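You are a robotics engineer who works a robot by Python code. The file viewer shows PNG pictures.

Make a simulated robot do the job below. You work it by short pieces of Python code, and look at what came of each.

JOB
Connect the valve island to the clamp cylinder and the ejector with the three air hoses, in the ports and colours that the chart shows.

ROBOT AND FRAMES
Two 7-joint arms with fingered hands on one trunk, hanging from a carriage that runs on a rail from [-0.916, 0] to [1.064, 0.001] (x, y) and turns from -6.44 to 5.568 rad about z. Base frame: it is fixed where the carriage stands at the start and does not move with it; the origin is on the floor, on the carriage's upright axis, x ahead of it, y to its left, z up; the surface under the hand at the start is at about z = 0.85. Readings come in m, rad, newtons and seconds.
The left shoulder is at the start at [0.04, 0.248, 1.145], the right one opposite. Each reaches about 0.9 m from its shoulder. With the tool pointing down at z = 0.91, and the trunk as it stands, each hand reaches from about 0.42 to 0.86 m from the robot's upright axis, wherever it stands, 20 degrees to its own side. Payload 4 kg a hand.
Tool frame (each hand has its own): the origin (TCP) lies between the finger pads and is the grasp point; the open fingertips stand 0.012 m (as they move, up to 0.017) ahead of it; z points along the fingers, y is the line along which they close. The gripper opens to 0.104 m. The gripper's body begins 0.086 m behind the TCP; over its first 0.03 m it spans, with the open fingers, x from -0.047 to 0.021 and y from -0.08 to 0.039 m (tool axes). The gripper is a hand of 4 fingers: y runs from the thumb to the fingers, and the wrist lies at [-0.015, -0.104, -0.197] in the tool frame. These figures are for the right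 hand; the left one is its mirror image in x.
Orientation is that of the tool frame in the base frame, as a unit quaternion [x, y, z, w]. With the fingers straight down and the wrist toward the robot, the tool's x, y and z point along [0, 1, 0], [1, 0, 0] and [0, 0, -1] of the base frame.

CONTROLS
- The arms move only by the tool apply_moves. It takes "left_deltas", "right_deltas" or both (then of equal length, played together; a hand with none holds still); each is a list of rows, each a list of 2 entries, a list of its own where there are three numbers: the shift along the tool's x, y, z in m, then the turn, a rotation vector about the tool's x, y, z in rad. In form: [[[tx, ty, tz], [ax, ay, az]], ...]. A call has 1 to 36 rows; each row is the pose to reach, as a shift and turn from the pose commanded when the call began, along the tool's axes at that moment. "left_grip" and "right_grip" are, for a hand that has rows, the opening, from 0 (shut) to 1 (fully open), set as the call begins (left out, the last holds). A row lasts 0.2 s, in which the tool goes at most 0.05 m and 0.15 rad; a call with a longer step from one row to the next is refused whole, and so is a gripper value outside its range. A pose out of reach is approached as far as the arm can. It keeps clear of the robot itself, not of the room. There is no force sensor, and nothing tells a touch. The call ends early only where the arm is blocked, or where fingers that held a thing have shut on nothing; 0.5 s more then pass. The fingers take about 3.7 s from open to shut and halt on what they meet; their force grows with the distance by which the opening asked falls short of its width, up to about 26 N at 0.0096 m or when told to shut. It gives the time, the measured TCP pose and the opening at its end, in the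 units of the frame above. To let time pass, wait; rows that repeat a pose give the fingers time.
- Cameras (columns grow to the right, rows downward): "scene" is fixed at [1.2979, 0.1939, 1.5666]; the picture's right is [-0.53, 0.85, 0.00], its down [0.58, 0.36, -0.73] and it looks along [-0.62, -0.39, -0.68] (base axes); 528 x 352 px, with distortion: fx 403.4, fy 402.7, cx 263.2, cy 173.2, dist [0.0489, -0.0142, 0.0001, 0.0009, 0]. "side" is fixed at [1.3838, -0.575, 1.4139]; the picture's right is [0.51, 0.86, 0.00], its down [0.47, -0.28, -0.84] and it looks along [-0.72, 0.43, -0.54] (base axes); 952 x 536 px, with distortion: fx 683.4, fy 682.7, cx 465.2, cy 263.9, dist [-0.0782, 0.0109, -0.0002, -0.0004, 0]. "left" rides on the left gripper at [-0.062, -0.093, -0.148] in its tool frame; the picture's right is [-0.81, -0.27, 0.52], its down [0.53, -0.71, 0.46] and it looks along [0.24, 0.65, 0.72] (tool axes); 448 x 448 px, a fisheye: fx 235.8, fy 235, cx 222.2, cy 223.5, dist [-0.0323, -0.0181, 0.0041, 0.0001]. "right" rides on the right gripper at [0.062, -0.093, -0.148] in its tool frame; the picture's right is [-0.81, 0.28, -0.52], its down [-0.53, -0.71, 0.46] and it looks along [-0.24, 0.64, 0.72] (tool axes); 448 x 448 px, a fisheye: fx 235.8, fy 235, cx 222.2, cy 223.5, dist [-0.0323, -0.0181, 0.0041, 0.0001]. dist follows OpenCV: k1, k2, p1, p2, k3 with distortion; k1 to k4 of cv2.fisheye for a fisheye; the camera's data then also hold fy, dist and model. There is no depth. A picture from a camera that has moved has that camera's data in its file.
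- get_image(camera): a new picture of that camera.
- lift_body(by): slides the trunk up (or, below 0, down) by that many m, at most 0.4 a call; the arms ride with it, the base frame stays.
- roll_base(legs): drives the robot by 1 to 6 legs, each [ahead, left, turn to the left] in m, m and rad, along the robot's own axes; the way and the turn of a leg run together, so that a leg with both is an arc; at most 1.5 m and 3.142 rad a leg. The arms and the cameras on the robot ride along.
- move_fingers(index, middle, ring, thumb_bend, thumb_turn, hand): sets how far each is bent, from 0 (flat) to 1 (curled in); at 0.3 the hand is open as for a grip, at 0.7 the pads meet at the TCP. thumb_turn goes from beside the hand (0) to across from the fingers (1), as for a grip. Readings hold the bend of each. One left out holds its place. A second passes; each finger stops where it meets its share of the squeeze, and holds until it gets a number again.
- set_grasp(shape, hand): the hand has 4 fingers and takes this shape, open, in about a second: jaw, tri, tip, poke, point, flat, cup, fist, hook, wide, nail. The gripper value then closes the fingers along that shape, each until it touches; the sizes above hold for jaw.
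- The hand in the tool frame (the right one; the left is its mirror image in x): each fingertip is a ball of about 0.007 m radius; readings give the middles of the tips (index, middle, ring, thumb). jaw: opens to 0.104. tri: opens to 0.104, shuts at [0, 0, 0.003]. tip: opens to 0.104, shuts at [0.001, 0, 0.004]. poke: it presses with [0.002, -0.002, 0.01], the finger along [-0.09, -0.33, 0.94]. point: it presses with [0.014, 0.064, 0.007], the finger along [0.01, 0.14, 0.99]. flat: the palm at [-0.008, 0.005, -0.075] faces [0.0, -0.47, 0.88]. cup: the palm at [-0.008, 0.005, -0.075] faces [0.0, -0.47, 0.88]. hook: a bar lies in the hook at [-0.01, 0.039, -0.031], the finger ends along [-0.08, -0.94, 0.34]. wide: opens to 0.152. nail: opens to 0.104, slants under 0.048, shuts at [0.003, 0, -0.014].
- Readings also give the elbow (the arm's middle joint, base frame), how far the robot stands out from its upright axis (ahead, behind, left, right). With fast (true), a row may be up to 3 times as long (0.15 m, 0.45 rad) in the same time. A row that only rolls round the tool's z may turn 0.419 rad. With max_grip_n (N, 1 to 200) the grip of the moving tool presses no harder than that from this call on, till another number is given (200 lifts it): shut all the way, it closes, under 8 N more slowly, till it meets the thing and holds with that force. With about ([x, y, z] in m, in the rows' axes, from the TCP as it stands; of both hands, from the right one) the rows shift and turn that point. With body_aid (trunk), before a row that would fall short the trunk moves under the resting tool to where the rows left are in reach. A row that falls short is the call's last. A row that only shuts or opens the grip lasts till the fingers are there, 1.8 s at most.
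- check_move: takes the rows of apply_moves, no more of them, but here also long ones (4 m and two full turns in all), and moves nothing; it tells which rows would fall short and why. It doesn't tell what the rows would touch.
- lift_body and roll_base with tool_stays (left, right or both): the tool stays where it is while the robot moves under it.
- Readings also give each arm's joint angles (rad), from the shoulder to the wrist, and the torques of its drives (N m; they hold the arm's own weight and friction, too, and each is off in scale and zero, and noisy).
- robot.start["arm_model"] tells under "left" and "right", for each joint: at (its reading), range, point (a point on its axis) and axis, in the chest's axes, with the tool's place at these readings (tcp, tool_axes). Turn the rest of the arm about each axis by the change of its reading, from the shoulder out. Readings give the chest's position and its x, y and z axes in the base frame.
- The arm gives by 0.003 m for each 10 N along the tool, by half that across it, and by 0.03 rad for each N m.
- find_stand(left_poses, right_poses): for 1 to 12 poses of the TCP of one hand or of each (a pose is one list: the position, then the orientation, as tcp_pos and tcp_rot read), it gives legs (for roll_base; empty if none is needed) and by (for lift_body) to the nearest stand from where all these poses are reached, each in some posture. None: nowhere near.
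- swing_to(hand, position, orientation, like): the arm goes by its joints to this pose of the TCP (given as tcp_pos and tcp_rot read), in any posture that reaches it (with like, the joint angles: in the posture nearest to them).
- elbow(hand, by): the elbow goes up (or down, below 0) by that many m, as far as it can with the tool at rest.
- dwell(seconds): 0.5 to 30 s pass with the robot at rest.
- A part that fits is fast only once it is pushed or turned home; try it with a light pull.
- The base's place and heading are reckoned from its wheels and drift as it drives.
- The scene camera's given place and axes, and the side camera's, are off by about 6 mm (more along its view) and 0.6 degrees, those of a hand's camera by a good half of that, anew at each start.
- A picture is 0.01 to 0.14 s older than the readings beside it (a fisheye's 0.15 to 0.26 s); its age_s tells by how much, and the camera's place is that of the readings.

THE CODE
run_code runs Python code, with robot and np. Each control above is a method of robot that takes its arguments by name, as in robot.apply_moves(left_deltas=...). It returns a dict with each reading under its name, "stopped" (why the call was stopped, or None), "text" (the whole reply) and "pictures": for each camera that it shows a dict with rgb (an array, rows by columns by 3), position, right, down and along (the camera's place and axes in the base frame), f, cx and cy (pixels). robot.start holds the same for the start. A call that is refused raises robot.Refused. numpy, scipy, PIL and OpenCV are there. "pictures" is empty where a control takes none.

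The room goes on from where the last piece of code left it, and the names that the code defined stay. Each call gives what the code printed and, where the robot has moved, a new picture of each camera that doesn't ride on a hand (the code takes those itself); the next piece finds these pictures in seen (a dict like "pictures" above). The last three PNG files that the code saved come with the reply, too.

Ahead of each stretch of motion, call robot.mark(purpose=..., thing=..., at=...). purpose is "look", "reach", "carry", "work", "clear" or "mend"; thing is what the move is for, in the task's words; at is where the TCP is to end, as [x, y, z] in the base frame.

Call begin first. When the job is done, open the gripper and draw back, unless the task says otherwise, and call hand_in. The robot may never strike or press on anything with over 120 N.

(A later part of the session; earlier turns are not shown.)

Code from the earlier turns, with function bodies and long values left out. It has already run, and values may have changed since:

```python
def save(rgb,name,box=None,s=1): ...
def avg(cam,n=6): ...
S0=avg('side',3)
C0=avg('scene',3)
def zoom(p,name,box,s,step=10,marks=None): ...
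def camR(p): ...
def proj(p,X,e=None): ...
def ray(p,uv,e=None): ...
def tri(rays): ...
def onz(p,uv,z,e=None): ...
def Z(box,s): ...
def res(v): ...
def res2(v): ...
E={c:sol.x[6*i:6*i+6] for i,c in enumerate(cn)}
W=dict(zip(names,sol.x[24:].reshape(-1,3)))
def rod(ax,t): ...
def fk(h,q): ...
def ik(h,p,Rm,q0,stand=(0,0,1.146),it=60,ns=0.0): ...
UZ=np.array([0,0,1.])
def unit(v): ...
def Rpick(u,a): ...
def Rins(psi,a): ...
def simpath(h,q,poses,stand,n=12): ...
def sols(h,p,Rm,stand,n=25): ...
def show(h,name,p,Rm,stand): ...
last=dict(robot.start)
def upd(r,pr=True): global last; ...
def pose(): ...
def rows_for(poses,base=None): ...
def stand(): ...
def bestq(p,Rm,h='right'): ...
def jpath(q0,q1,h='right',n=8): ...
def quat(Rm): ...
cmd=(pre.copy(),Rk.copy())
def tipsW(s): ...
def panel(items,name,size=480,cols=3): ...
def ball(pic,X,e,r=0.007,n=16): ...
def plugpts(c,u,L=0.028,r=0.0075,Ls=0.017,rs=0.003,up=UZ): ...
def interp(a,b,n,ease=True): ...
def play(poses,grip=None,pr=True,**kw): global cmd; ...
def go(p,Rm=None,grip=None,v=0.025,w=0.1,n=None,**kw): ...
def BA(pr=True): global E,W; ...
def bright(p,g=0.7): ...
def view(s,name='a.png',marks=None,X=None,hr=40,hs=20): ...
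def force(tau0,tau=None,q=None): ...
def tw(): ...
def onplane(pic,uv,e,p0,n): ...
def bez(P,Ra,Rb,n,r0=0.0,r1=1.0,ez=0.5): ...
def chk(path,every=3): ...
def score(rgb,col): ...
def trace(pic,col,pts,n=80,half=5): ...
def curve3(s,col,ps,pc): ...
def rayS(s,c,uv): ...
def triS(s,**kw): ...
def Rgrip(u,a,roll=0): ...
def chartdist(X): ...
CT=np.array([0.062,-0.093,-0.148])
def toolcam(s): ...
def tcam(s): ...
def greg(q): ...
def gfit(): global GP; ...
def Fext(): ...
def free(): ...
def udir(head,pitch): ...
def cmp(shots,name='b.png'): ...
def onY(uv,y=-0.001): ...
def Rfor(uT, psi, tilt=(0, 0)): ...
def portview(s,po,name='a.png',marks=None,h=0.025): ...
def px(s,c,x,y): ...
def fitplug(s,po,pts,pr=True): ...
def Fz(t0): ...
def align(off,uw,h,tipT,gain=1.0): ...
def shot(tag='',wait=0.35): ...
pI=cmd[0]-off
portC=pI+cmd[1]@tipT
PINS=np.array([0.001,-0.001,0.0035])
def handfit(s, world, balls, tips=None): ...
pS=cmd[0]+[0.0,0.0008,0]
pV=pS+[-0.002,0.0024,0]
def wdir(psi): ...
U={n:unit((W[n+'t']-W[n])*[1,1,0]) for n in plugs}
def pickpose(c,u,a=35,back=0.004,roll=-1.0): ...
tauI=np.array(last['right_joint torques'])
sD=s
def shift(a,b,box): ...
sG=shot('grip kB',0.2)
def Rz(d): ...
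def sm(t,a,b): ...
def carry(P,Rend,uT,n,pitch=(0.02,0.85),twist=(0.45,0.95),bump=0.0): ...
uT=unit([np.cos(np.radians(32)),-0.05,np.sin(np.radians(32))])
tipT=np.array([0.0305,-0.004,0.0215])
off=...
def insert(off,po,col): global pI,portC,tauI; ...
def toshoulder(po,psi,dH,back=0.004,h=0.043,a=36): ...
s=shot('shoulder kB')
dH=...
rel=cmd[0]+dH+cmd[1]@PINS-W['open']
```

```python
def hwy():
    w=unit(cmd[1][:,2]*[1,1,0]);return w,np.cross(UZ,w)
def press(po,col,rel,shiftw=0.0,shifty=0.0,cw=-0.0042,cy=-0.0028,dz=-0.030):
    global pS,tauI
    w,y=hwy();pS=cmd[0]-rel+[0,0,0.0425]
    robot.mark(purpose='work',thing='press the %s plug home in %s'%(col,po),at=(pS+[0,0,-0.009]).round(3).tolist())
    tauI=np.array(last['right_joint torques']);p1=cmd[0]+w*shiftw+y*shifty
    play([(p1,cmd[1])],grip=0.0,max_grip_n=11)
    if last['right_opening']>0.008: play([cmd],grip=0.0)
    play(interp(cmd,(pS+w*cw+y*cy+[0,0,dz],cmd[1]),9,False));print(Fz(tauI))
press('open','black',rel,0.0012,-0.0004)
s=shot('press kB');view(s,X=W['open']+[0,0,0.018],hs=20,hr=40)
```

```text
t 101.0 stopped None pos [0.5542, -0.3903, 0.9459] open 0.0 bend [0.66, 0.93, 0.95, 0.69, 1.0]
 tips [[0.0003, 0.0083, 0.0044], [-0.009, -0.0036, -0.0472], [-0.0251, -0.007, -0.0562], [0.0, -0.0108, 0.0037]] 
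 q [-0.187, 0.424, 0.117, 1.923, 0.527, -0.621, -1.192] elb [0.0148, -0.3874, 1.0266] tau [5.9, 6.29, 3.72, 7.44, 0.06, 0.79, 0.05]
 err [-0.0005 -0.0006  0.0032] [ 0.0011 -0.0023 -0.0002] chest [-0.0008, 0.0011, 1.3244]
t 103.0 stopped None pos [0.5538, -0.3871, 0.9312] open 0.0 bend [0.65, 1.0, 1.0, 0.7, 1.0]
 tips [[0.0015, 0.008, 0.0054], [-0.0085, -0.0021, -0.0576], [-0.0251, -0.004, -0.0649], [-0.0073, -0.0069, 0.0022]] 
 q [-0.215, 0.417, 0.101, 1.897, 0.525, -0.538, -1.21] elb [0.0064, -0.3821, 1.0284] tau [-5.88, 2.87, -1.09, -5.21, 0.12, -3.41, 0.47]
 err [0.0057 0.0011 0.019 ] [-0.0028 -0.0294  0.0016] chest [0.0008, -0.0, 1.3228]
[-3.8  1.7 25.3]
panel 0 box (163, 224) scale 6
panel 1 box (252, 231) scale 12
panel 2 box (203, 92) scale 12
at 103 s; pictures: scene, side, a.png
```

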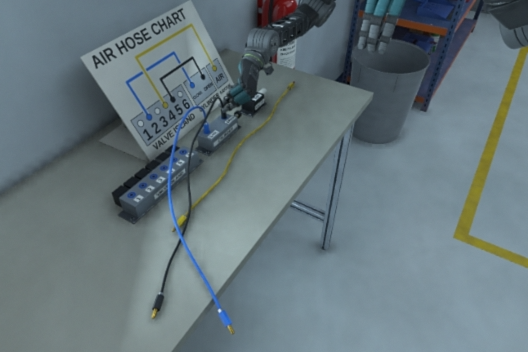

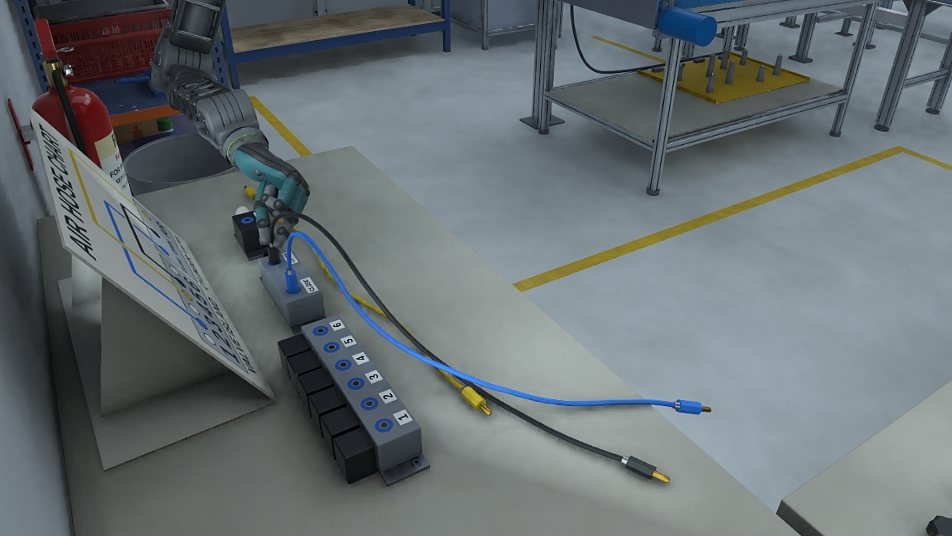

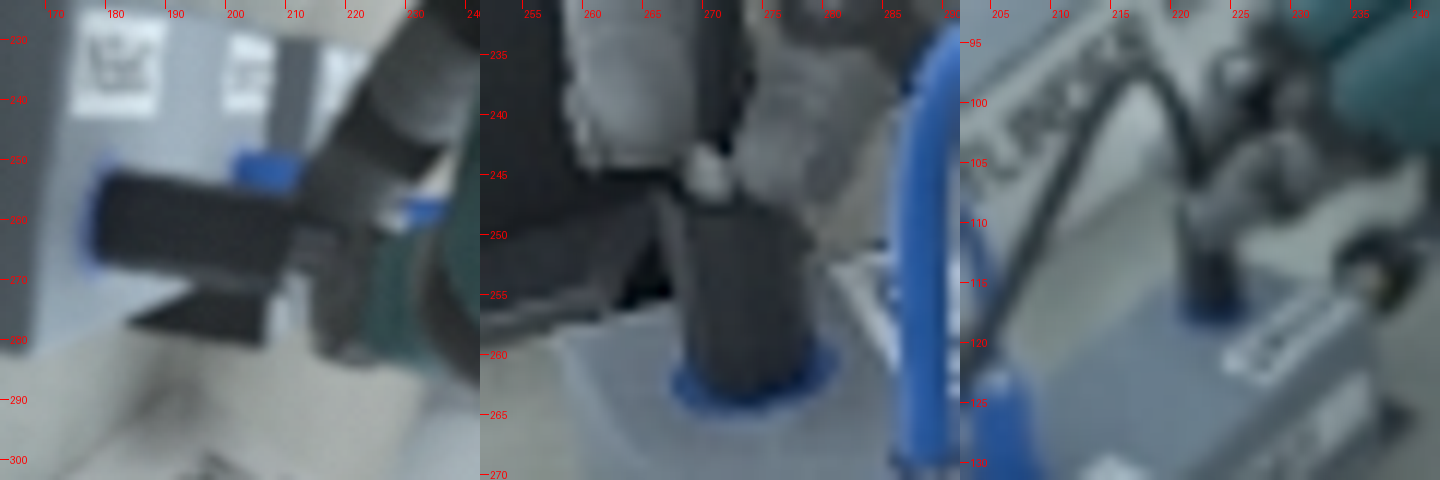

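```python
def pull(po,col):
    global pV
    w,y=hwy();pV=pS-w*0.0015
    robot.mark(purpose='work',thing='light pull on the %s hose in %s'%(col,po),at=(pV+[0,0,-0.005]).round(3).tolist())
    play(interp(cmd,(pV+[0,0,-0.010],cmd[1]),4,False)+[(pV+[0,0,z],cmd[1]) for z in (-0.007,-0.005)]);print(Fz(tauI))
pull('open','black')
s=shot('pull kB');view(s,X=W['open']+[0,0,0.018],hs=20,hr=40)
def xy_int(r1,r2):
    (a,d),(b,e)=r1,r2;t=np.linalg.solve(np.c_[d[:2],-e[:2]],(b-a)[:2]);return a+d*t[0],b+e*t[1]
print(xy_int(ray(S0,(72,108),E['side']),ray(C0,(285,15),E['scene'])),xy_int(ray(S0,(55,55),E['side']),ray(C0,(285,15),E['scene'])))
tgt,Rk=pickpose(W['yB'],U['yB'])
q=simpath('right',np.array(last['right_joint angles']),[cmd,(tgt+[0,0,.05],Rk),(tgt,Rk),(W['air']+[0,0,0.045],Rfor(uT,32)),(W['air']+[0,0,0.02],Rfor(uT,32))],stand())
```

```text
t 105.4 stopped None pos [0.5519, -0.388, 0.9389] open 0.0 bend [0.66, 0.97, 0.99, 0.7, 1.0]
 tips [[0.0018, 0.0075, 0.0048], [-0.0097, -0.004, -0.0538], [-0.0249, -0.0063, -0.0605], [-0.0055, -0.008, 0.0025]] 
 q [-0.195, 0.412, 0.113, 1.915, 0.525, -0.607, -1.203] elb [0.0138, -0.384, 1.0264] tau [11.45, 7.76, 4.73, 11.44, 0.05, 2.4, -0.13]
 err [-0.     -0.0005  0.0017] [ 0.0026 -0.0008 -0.0021] chest [0.0003, 0.0005, 1.326]
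[-2.6 -1.2 -7. ]
panel 0 box (155, 223) scale 6
panel 1 box (252, 231) scale 12
panel 2 box (203, 92) scale 12
(array([-0.1487, -0.5905,  0.9437]), array([-0.1487, -0.5905,  0.9057])) (array([-0.1527, -0.5927,  1.0522]), array([-0.1527, -0.5927,  0.9038]))
[-0.02  1.07 -0.37  1.77  1.78 -1.71 -1.17] err 0.000 marg 0.30 elb [ 0.07 -0.53  1.16] wr [ 0.39 -0.43  1.06]
[ 0.2   1.12 -0.75  1.64  1.84 -1.54 -1.28] err 0.000 marg 0.33 elb [ 0.09 -0.53  1.17] wr [ 0.39 -0.43  1.01]
[ 0.83  1.59 -1.81  2.21 -0.97 -0.71  1.08] err 0.000 marg 0.26 elb [ 0.05 -0.57  1.31] wr [ 0.22 -0.39  1.05]
[ 0.49  1.53 -1.5   2.15 -1.02 -0.73  1.12] err 0.000 marg 0.30 elb [ 0.06 -0.57  1.29] wr [ 0.22 -0.39  1.03]
at 105 s; pictures: scene, side, a.png
```

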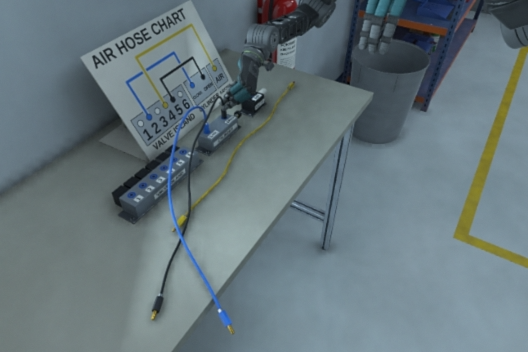

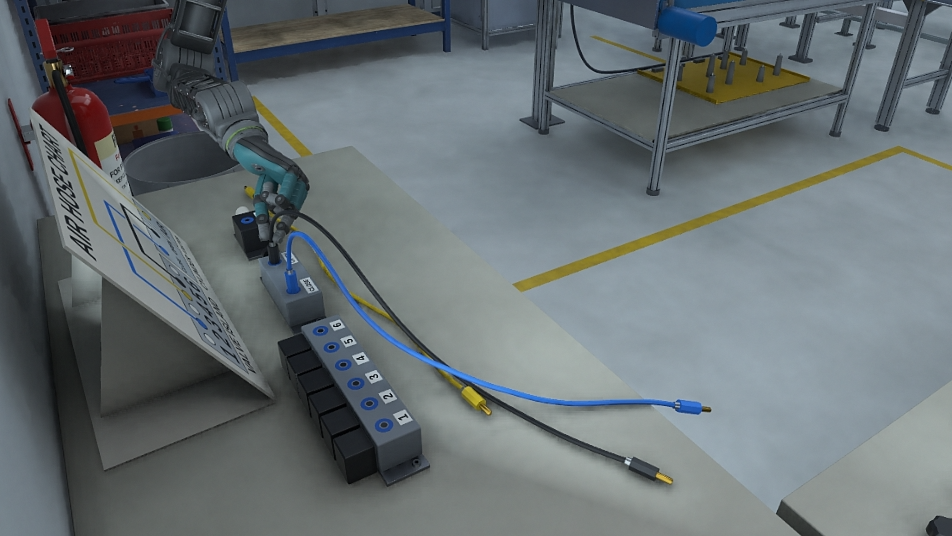

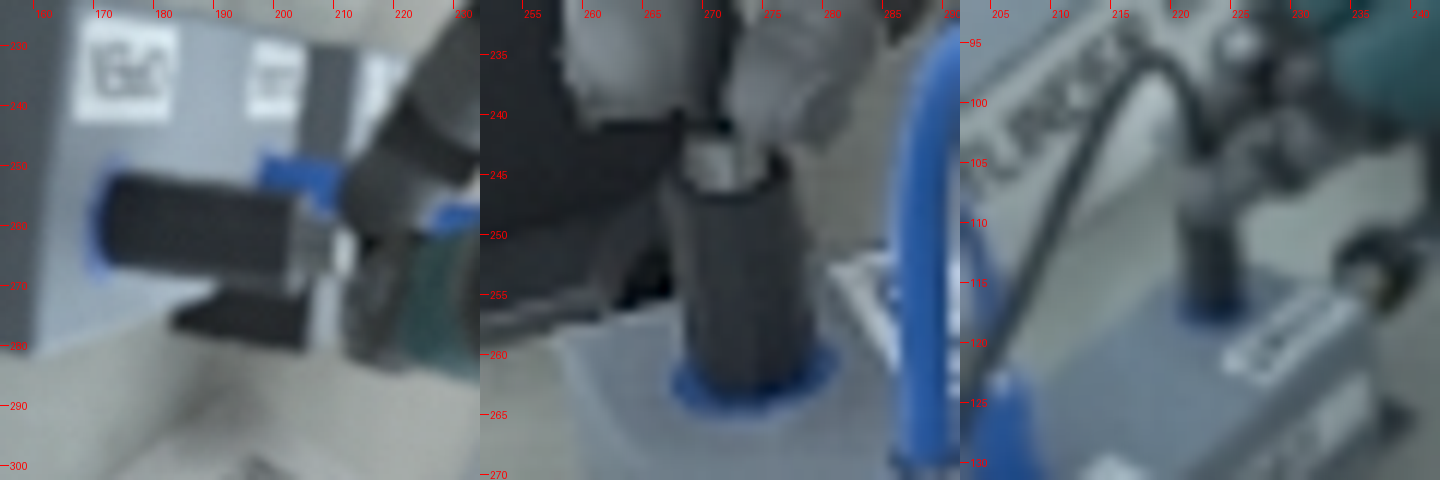

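```python
def release(po,col,grip=0.25):
    w,y=hwy();p1=pV+[0,0,-0.008]
    robot.mark(purpose='clear',thing='%s plug in %s'%(col,po),at=(p1-w*0.04).round(3).tolist())
    play([(p1,cmd[1])]*2,grip=grip,pr=False);return p1,w
p1,w=release('open','black')
tgt,Rk=pickpose(W['yB'],U['yB'],back=0.002);tgt=tgt+[0.0005,0,0]
robot.mark(purpose='reach',thing='yellow hose, plug at the ejector end',at=tgt.round(3).tolist())
path=bez([p1,p1-w*0.11+[0,0,0.03],tgt+[0.02,0.01,0.11],tgt+[0,0,0.02]],cmd[1],Rk,22,0.1,0.92)
def chartclear(path): print('chart',[float(round(min(chartdist(p+Rm@[-.015,-.104,-.197])-.06,chartdist(p+Rm@CT)-.03),3)) for p,Rm in path[1::2]])
chartclear(path)
if chk(path,4):
    r=play(path);free()
    s=shot('above yB');view(s,marks=np.r_[plugpts(W['yB'],U['yB'],r=.0072),tw()])
```

```text
chart [0.135, 0.147, 0.156, 0.16, 0.157, 0.147, 0.13, 0.11, 0.09, 0.075, 0.067]
max step 0.02206703839146263 0.12373544407273428
[ 0.512 -0.366  0.944] cam [ 0.333 -0.347  0.985] wr [ 0.332 -0.366  1.076]
[ 0.441 -0.345  0.953] cam [ 0.288 -0.362  1.057] wr [ 0.323 -0.386  1.138]
[ 0.355 -0.335  0.949] cam [ 0.266 -0.391  1.102] wr [ 0.336 -0.412  1.158]
[ 0.288 -0.336  0.926] cam [ 0.279 -0.418  1.092] wr [ 0.368 -0.428  1.112]
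[ 0.257 -0.34   0.893] cam [ 0.302 -0.431  1.048] wr [ 0.394 -0.431  1.044]
every row is in reach
t 112.5 stopped None pos [0.2532, -0.3428, 0.8811] open 0.024 bend [0.59, 0.93, 0.95, 0.61, 1.0]
 tips [[-0.0006, 0.0203, 0.004], [-0.0095, -0.0033, -0.0477], [-0.0252, -0.007, -0.0553], [-0.0005, -0.021, 0.0029]] 
 q [-0.049, 0.96, -0.316, 1.698, 1.67, -1.763, -1.208] elb [0.0602, -0.5084, 1.129] tau [6.68, 10.85, 6.13, 4.48, 0.84, -0.35, 0.03]
 err [ 0.0014 -0.0012  0.0022] [ 0.0016 -0.0013 -0.0014] chest [0.0008, 0.0003, 1.3255]
panel 0 box (179, 226) scale 6
panel 1 box (230, 163) scale 12
panel 2 box (270, 61) scale 12
at 112 s; pictures: scene, side, a.png
```

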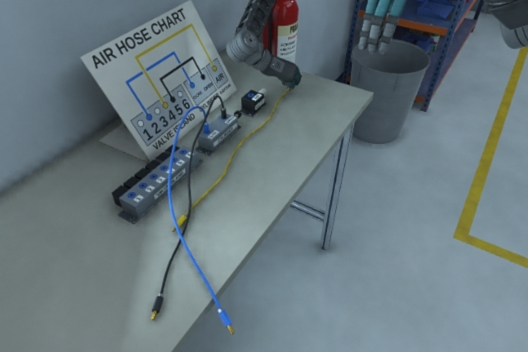

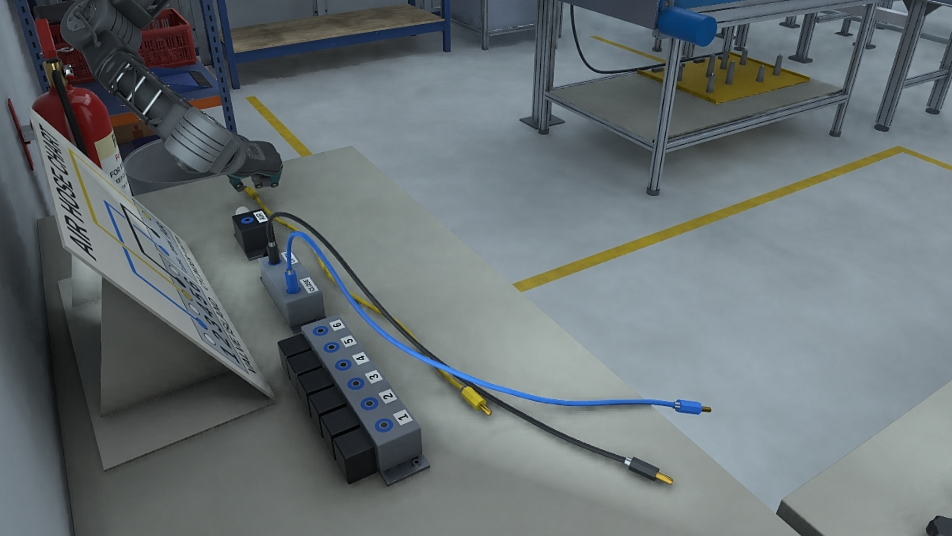

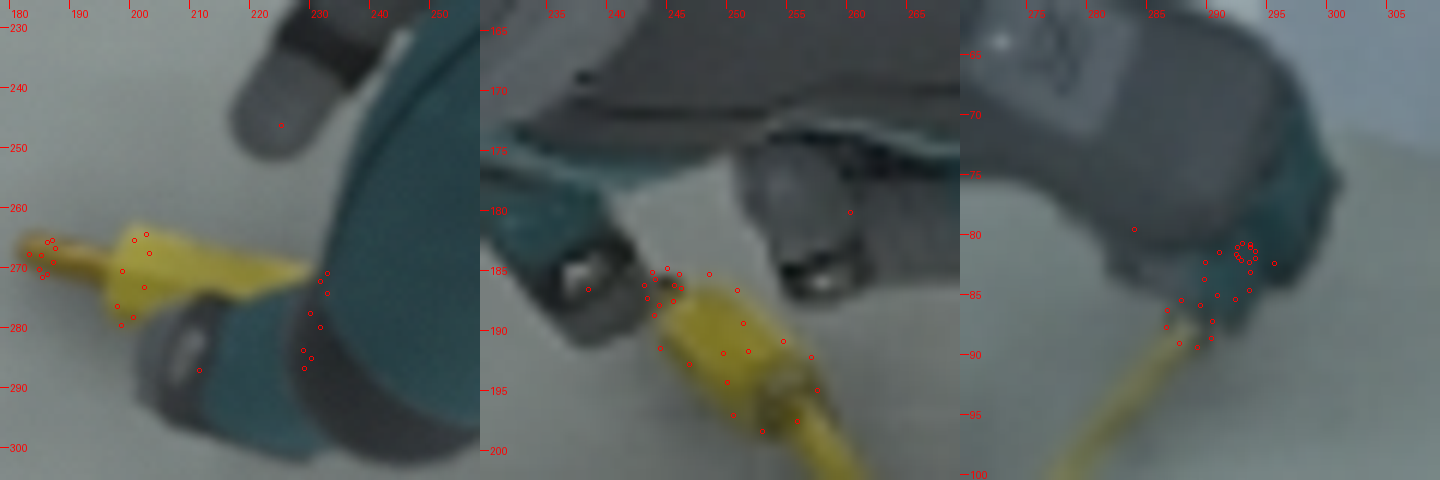

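```python
dH=handfit(s,[(W['yB']+U['yB']*0.0278,np.array([184.3,267.3])),(W['yB']+U['yB']*0.014,np.array([198.3,270.9]))],[('side',3,np.array([239.0,187.3]))])
def pick(tg2,col,po,lift=(0.004,0.009,0.015,0.022,0.03)):
    global tauI,sD,sG
    tauI=np.array(last['right_joint torques'])
    go(tg2,n=5);F=Fz(tauI);print(F,tw());sD=shot('down',0.1)
    if not 2.8<F[2]<9: print('contact not as expected');cmp([sD],'a.png');view(sD,'b.png');return False
    return close_lift(col,po,lift)
def close_lift(col,po,lift=(0.004,0.009,0.015,0.022,0.03)):
    global sG,s
    play([cmd],grip=0.0,max_grip_n=9);sG=shot('grip',0.1)
    if last['right_opening']<0.0065: cmp([sD,sG],'a.png');return False
    robot.mark(purpose='carry',thing='%s hose plug to port %s'%(col,po),at=(W[po]+[0,0,0.028]).round(3).tolist())
    p0_=cmd[0].copy()
    play([(p0_+[0,0,dz],cmd[1]) for dz in lift],grip=0.0,max_grip_n=16)
    s=shot('lift');cmp([sD,sG,s],'a.png');view(s,'b.png');return True
tg2,_=pickpose(W['yB'],U['yB'],back=0.004);tg2=tg2-dH;tg2[2]=tgt[2]-0.001;print(tg2-tgt)
pick(tg2,'yellow','air')
```

```text
hand offset mm [ 2.2 -0.7  1.1] +- [0.7 0.6 1.1] [ 0.   0.1  0.2 -0.1  0.2  0.   0.5 -0.2  0.3]
[-0.0007  0.0009 -0.001 ]
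t 113.7 stopped None pos [0.2531, -0.3414, 0.8619] open 0.0243 bend [0.59, 0.93, 0.95, 0.61, 1.0]
 tips [[-0.0006, 0.0203, 0.004], [-0.0095, -0.0033, -0.0477], [-0.0252, -0.007, -0.0553], [0.0019, -0.0197, 0.003]] 
 q [-0.037, 0.93, -0.346, 1.655, 1.635, -1.749, -1.237] elb [0.0627, -0.5017, 1.1214] tau [6.28, 9.03, 4.21, 3.5, 0.0, 0.27, -0.19]
 err [ 0.002  -0.0007  0.004 ] [-0.0003 -0.0014 -0.0008] chest [-0.0008, -0.0003, 1.3259]
[ 0.7 -0.7  7.5] [[ 0.2489 -0.3214  0.8586]
 [ 0.2522 -0.3613  0.8602]]
t 115.2 stopped None pos [0.2528, -0.3415, 0.8616] open 0.0067 bend [0.67, 0.97, 0.99, 0.66, 1.0]
 tips [[0.0004, 0.0099, 0.0033], [-0.0092, -0.003, -0.0528], [-0.0254, -0.0067, -0.0608], [0.002, -0.0145, 0.0025]] 
 q [-0.037, 0.93, -0.346, 1.655, 1.635, -1.749, -1.237] elb [0.0627, -0.5017, 1.1214] tau [5.73, 9.74, 4.15, 3.23, 0.18, 0.12, -0.1]
 err [ 0.0017 -0.0008  0.0037] [-0.0003 -0.0014 -0.0008] chest [-0.001, -0.0003, 1.3257]
t 116.5 stopped None pos [0.2512, -0.3435, 0.8902] open 0.0082 bend [0.66, 1.0, 1.0, 0.65, 1.0]
 tips [[0.0004, 0.0099, 0.0033], [-0.0095, -0.0021, -0.0584], [-0.0257, -0.0034, -0.066], [0.0006, -0.0142, 0.003]] 
 q [-0.061, 0.977, -0.3, 1.73, 1.688, -1.765, -1.189] elb [0.0565, -0.5107, 1.1329] tau [7.43, 10.52, 5.98, 3.7, 0.82, -0.43, 0.01]
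 err [ 0.0001 -0.0028  0.0023] [-0.0003 -0.0014 -0.0008] chest [-0.0012, -0.0001, 1.3257]
panel 0 box (163, 222) scale 6
panel 1 box (163, 222) scale 6
panel 2 box (163, 222) scale 6
panel 0 box (176, 228) scale 6
panel 1 box (227, 158) scale 12
panel 2 box (270, 58) scale 12
at 117 s; pictures: scene, side, a.png, b.png
```

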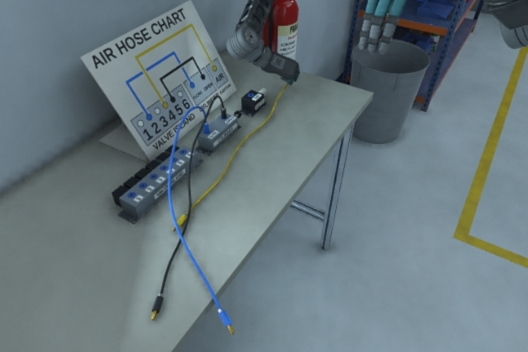

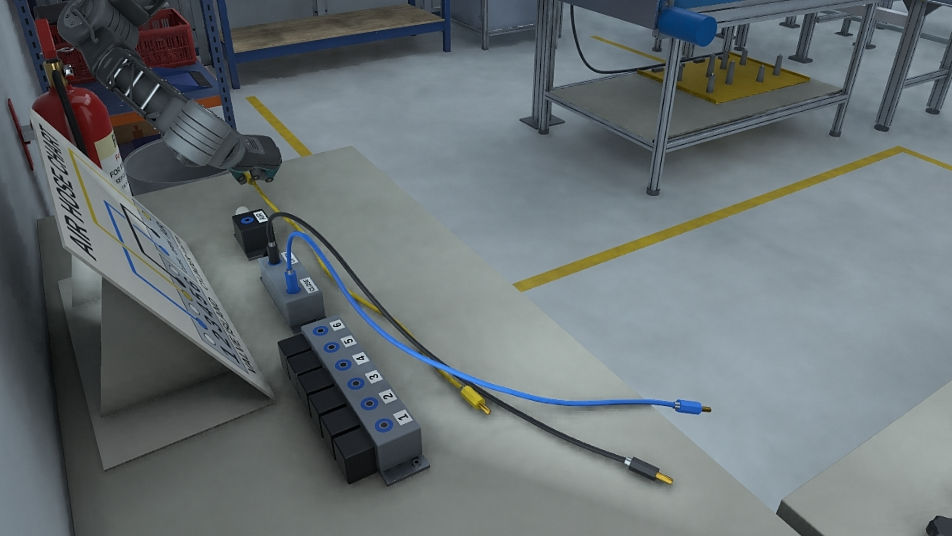

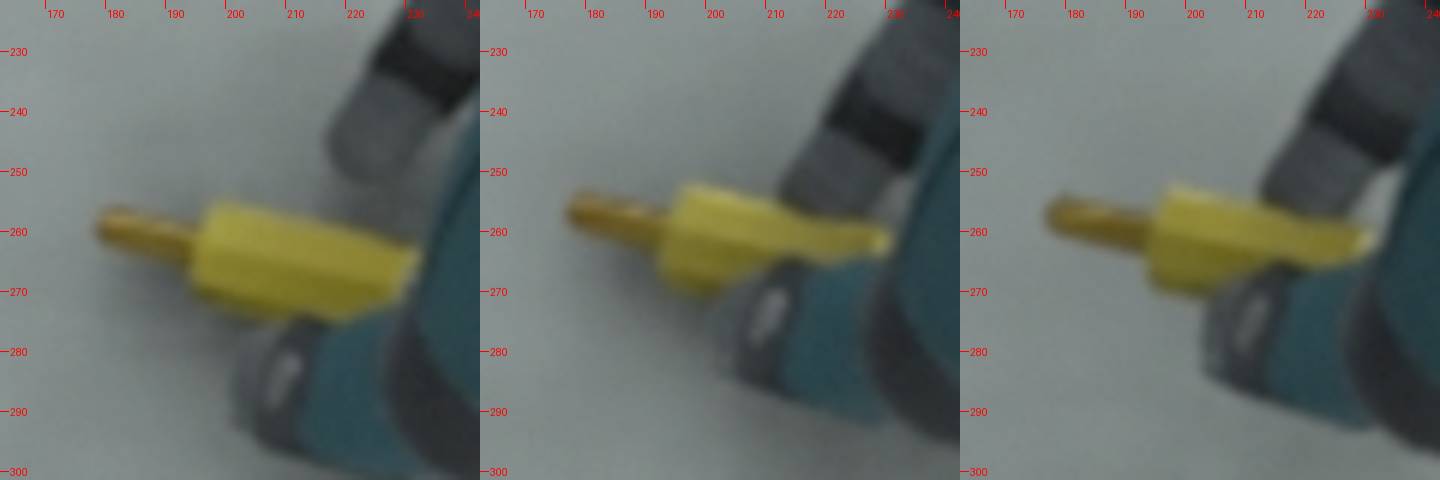

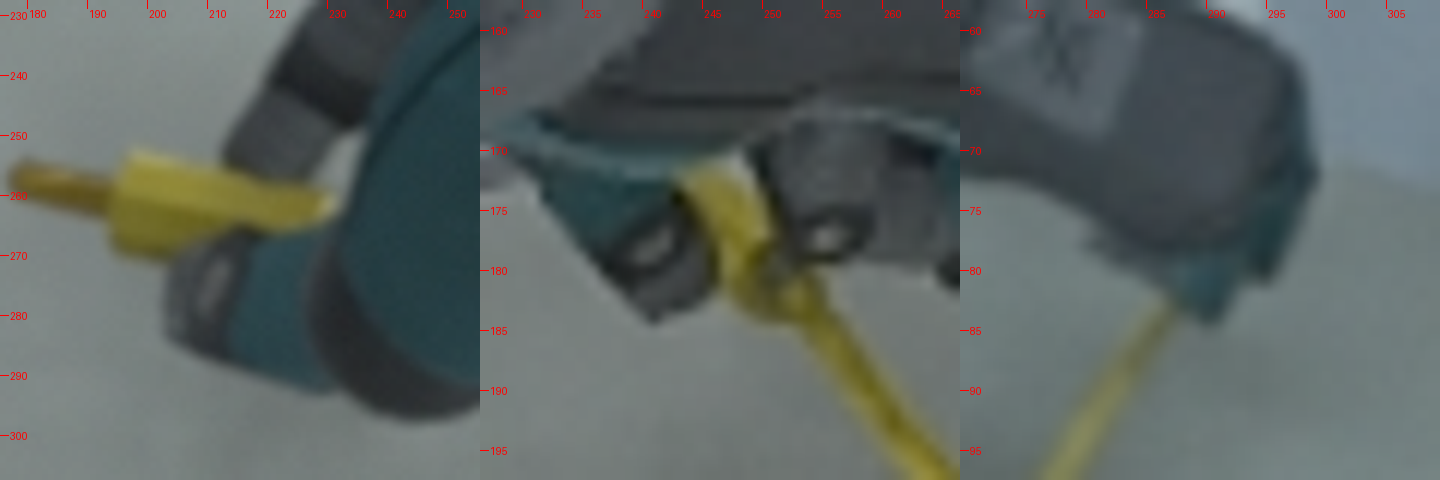

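```python
uT=unit([np.cos(np.radians(29)),-0.03,np.sin(np.radians(29))]);tipT=np.array([0.0275,-0.0015,0.0205])
R2=Rfor(uT,28);dC=np.array([0.0016,0.0,0.001])
tgt=W['air']+[0,0,0.013]-R2@tipT-dC
path=carry([cmd[0],[0.27,-0.35,0.96],tgt+[-0.04,0.0,0.04],tgt],R2,uT,22,bump=4,twist=(0.35,0.95))
chartclear(path)
if chk(path,5):
    r=play(path);free()
    s=shot('hover yB');portview(s,'air',h=0.025)
```

```text
twist -38.92102942805095
chart [0.08, 0.089, 0.094, 0.091, 0.081, 0.073, 0.072, 0.079, 0.086, 0.095, 0.096]
max step 0.012529488366638121 0.12902395853429804
[ 0.268 -0.348  0.921] cam [ 0.265 -0.447  1.078] wr [ 0.353 -0.444  1.104]
[ 0.312 -0.364  0.954] cam [ 0.225 -0.474  1.076] wr [ 0.287 -0.479  1.143]
[ 0.367 -0.381  0.962] cam [ 0.203 -0.448  1.016] wr [ 0.217 -0.465  1.105]
[ 0.404 -0.388  0.949] cam [ 0.219 -0.398  0.964] wr [ 0.208 -0.407  1.055]
every row is in reach
t 121.5 stopped None pos [0.4126, -0.3872, 0.9473] open 0.0072 bend [0.66, 1.0, 1.0, 0.66, 1.0]
 tips [[0.0004, 0.0099, 0.0033], [-0.0095, -0.0021, -0.0584], [-0.0257, -0.0034, -0.066], [0.0032, -0.0138, 0.0034]] 
 q [-0.674, 0.251, 0.38, 2.213, 1.093, -0.552, -1.955] elb [-0.1296, -0.3424, 1.0632] tau [-0.69, 4.59, 2.66, 7.25, 0.43, 0.83, 0.08]
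 err [0.0018 0.0009 0.0041] [-0.0028  0.0007  0.0027] chest [-0.0011, -0.0001, 1.3256]
panel 0 box (148, 216) scale 8
panel 1 box (220, 181) scale 15
panel 2 box (235, 72) scale 24
at 122 s; pictures: scene, side, a.png
```

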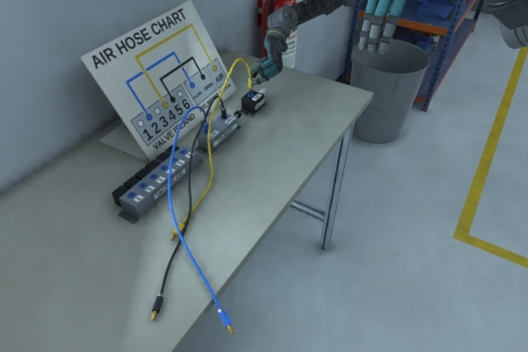

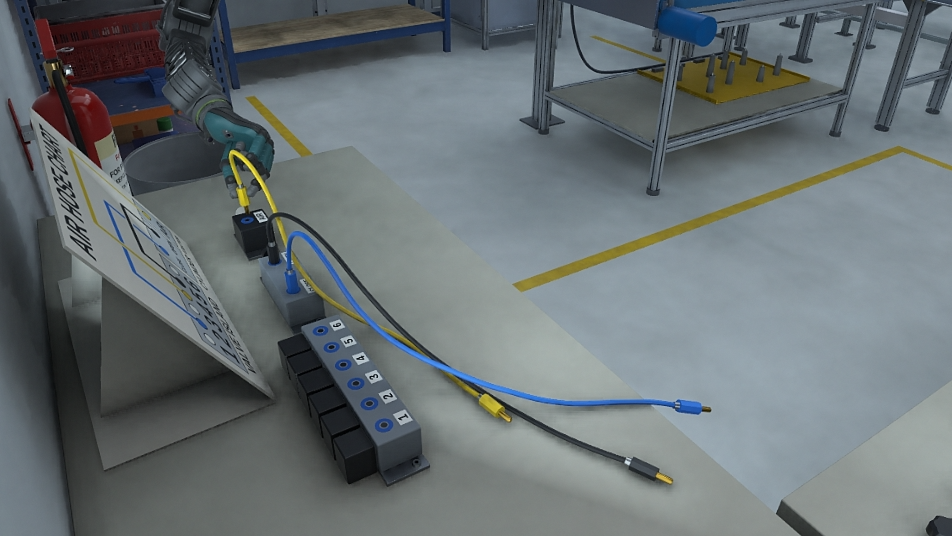

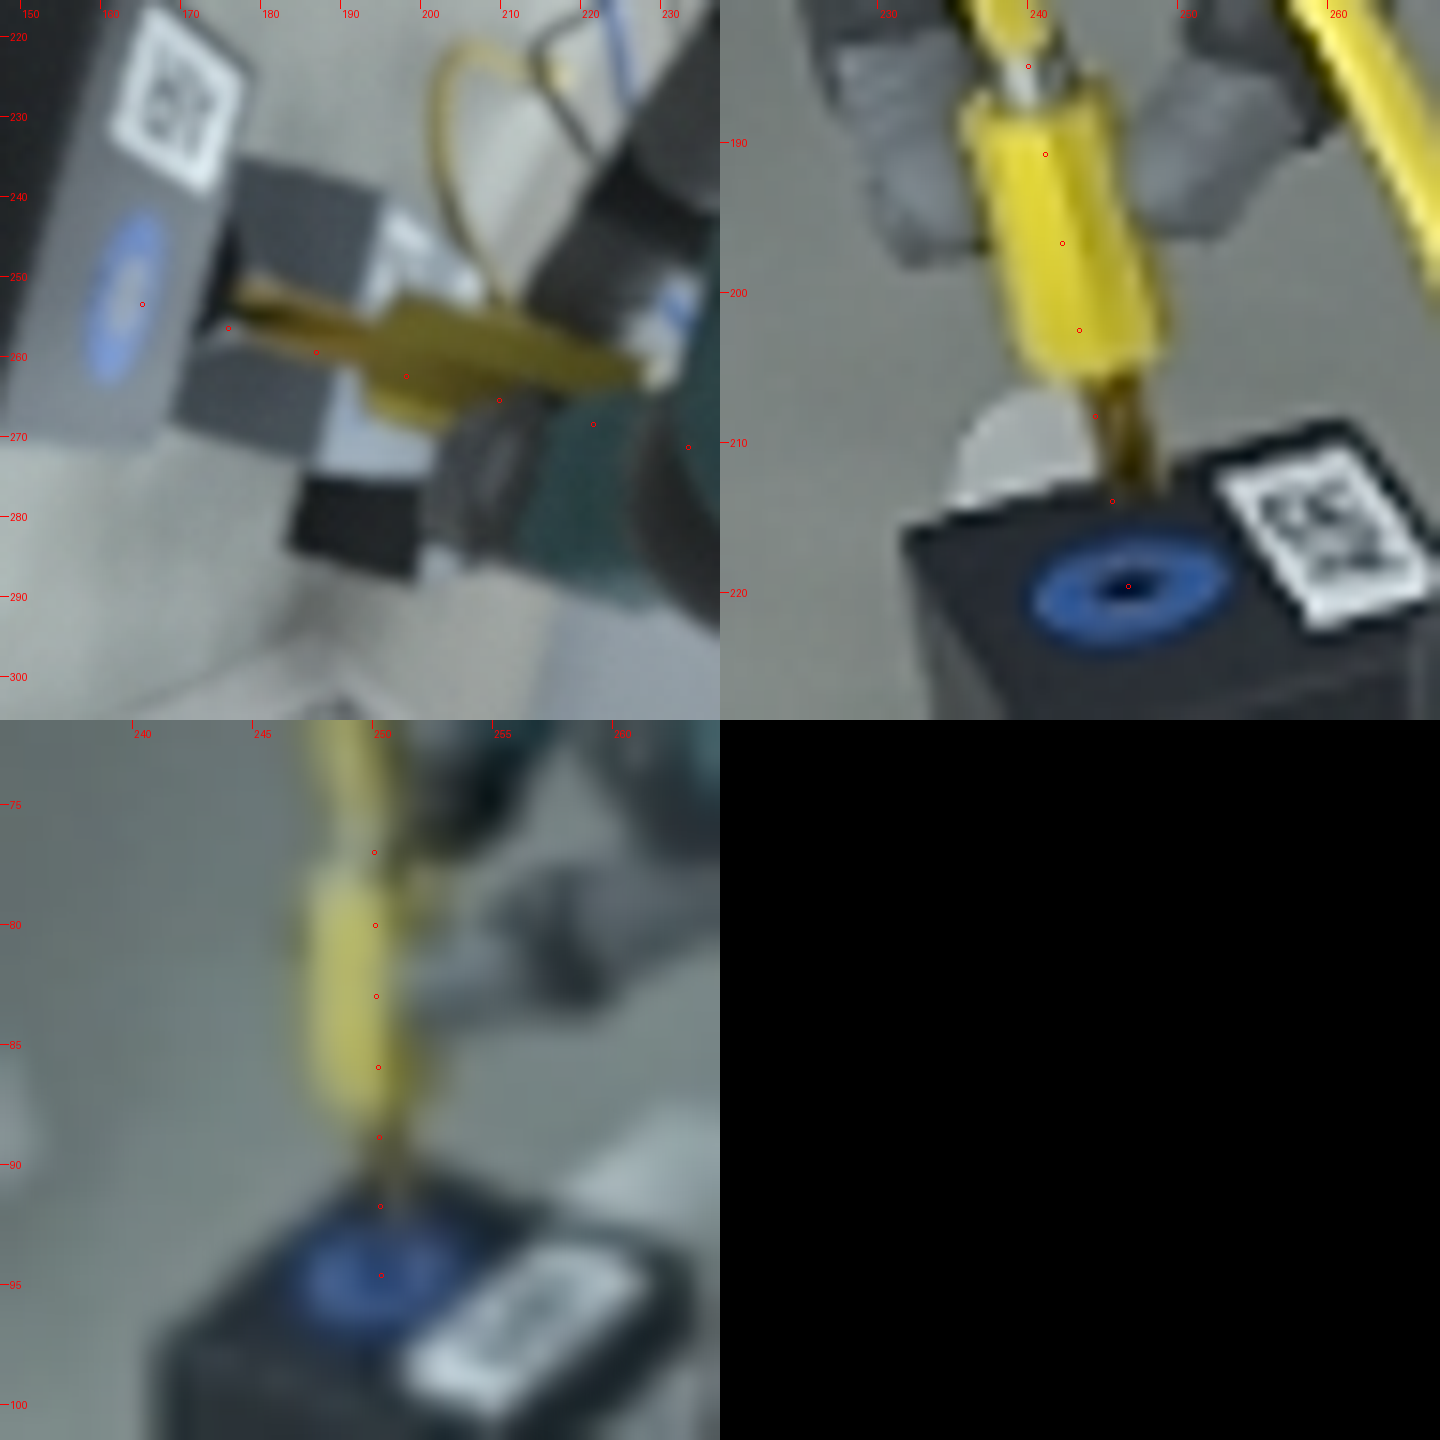

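```python
off,uw=fitplug(s,'air',dict(right=dict(port=(125,297),tip=(256,305),front=(383,343)),side=dict(port=(1128,586),tip=(1132,470),front=(1095,345),rear=(1036,105)),scene=dict(port=(380,1275),tip=(393,1182),front=(378,1085),rear=(362,885))))
print(cmd[1].T@uw)
pn,Rn=align(off,uw,0.006,tipT,0.9);print('cam at stop',pn+[0,0,-0.02]+Rn@CT)
if np.degrees(np.arccos(-uw[2]))<8:
    r=go(pn,Rn,n=4);free()
    s=shot('mouth yB');portview(s,'air',h=0.02)
```

```text
tip ball offset mm [ 0.89  2.76 14.31] +- [0.69 0.21 0.27] lean deg [-0.8  4.1] +- [1.8 0.6] res [ 0.4 -0.6 -0.6 -2.3  1.4 -0.9 -0.6 -1.7 -0.3 -0.  -0.4  0.1 -0.4 -0.8 -0.1 -0.5 -0.1  0.4]
[0.896  0.0255 0.4433]
cam at stop [ 0.2245 -0.3924  0.9273]
t 123.1 stopped None pos [0.4103, -0.3882, 0.9363] open 0.0072 bend [0.66, 1.0, 1.0, 0.66, 1.0]
 tips [[0.0004, 0.0099, 0.0033], [-0.0095, -0.0021, -0.0584], [-0.0257, -0.0034, -0.066], [0.0032, -0.0138, 0.0034]] 
 q [-0.686, 0.253, 0.354, 2.192, 1.079, -0.496, -2.019] elb [-0.1352, -0.3411, 1.0661] tau [-0.94, 4.74, 3.47, 8.04, 0.38, 0.89, -0.05]
 err [0.0008 0.0005 0.0017] [ 0.0004 -0.0024  0.0044] chest [-0.0012, 0.0001, 1.3255]
panel 0 box (153, 212) scale 8
panel 1 box (221, 184) scale 15
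panel 2 box (235, 74) scale 24
at 124 s; pictures: scene, side, a.png
```

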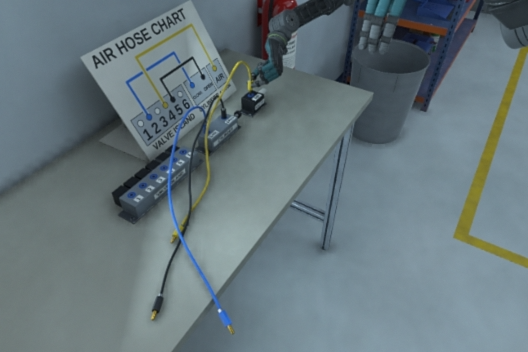

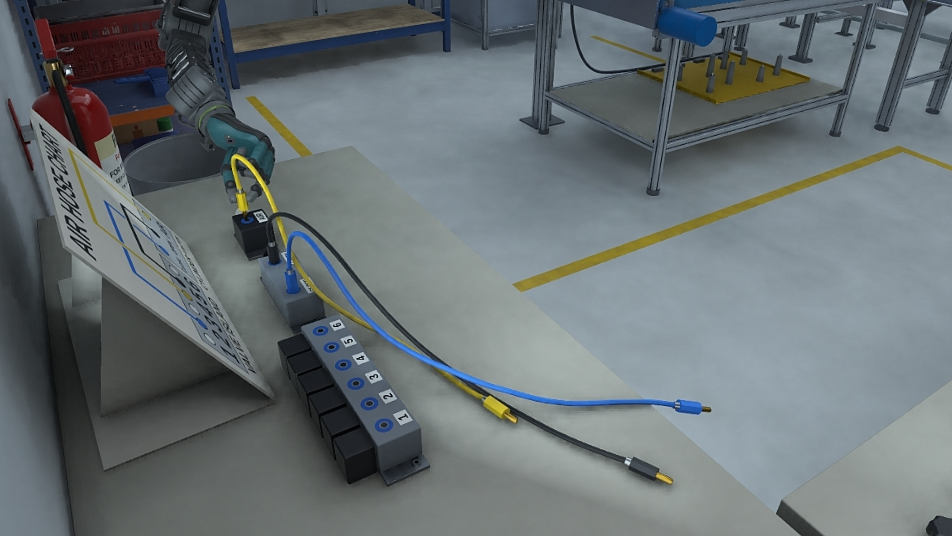

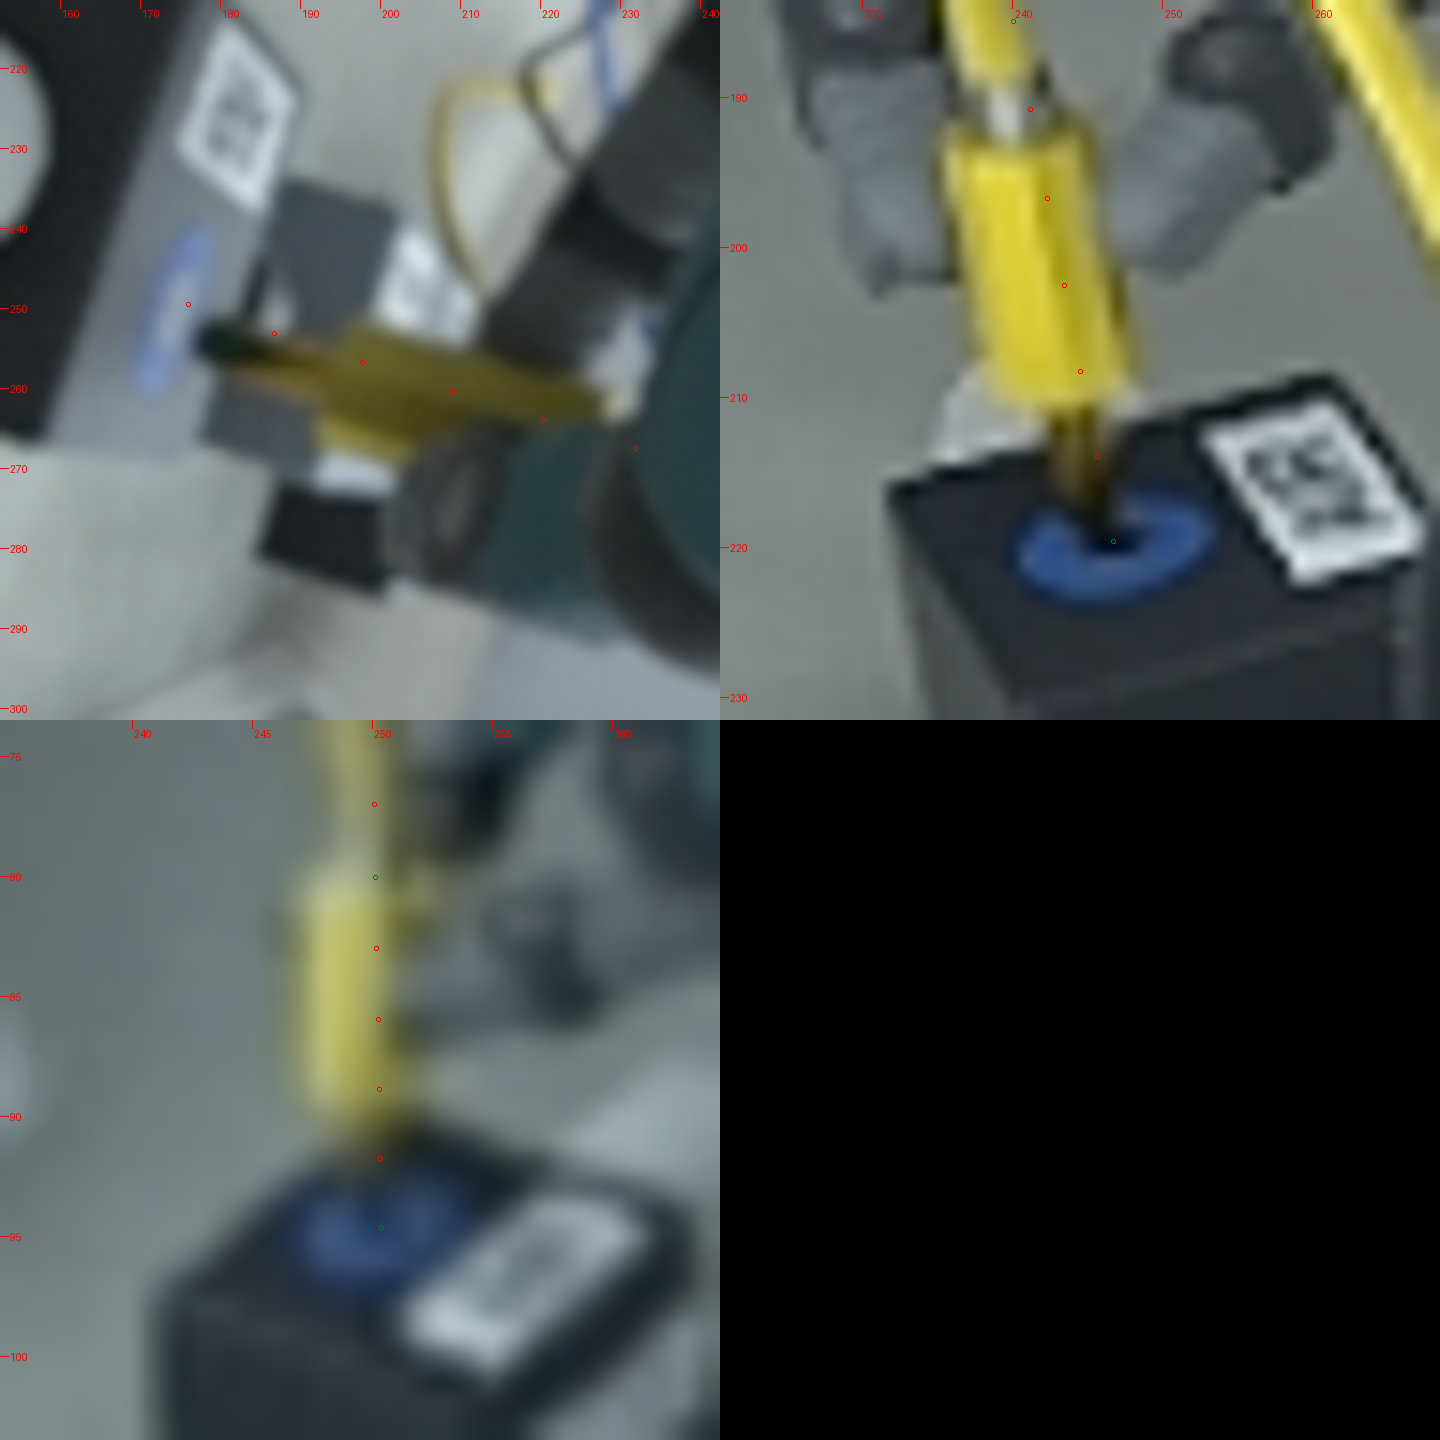

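```python
off,uw=fitplug(s,'air',dict(right=dict(port=(175,309),tip=(220,343),front=(343,378)),side=dict(port=(1113,541),tip=(1088,498),front=(1062,375),rear=(1016,133)),scene=dict(port=(380,1227),tip=(368,1195),front=(368,1095),rear=(360,895))))
r=go(cmd[0]-off*[0.7,0.9,0],n=1)
s=shot('mouth yB2');portview(s,'air',h=0.02)
```

```text
tip ball offset mm [ 0.22 -1.7   5.86] +- [0.69 0.21 0.28] lean deg [0.4 0.1] +- [1.9 0.6] res [-0.   0.6 -0.2 -1.1  0.3 -0.  -0.7 -0.5 -0.1 -0.1  1.   0.1  0.6  0.3  0.3 -0.5  0.   0. ]
t 125.4 stopped None pos [0.4105, -0.3886, 0.9373] open 0.008 bend [0.66, 1.0, 1.0, 0.66, 1.0]
 tips [[0.0004, 0.0099, 0.0033], [-0.0095, -0.0021, -0.0584], [-0.0257, -0.0034, -0.066], [0.0024, -0.0129, 0.003]] 
 q [-0.686, 0.251, 0.354, 2.194, 1.073, -0.497, -2.016] elb [-0.1331, -0.3409, 1.0666] tau [-1.35, 3.78, 2.9, 7.91, 0.17, 0.81, 0.07]
 err [ 0.0011 -0.0015  0.0027] [-0.0013 -0.0019  0.0033] chest [-0.0012, 0.0001, 1.3255]
panel 0 box (152, 214) scale 8
panel 1 box (221, 184) scale 15
panel 2 box (235, 74) scale 24
at 126 s; pictures: scene, side, a.png
```

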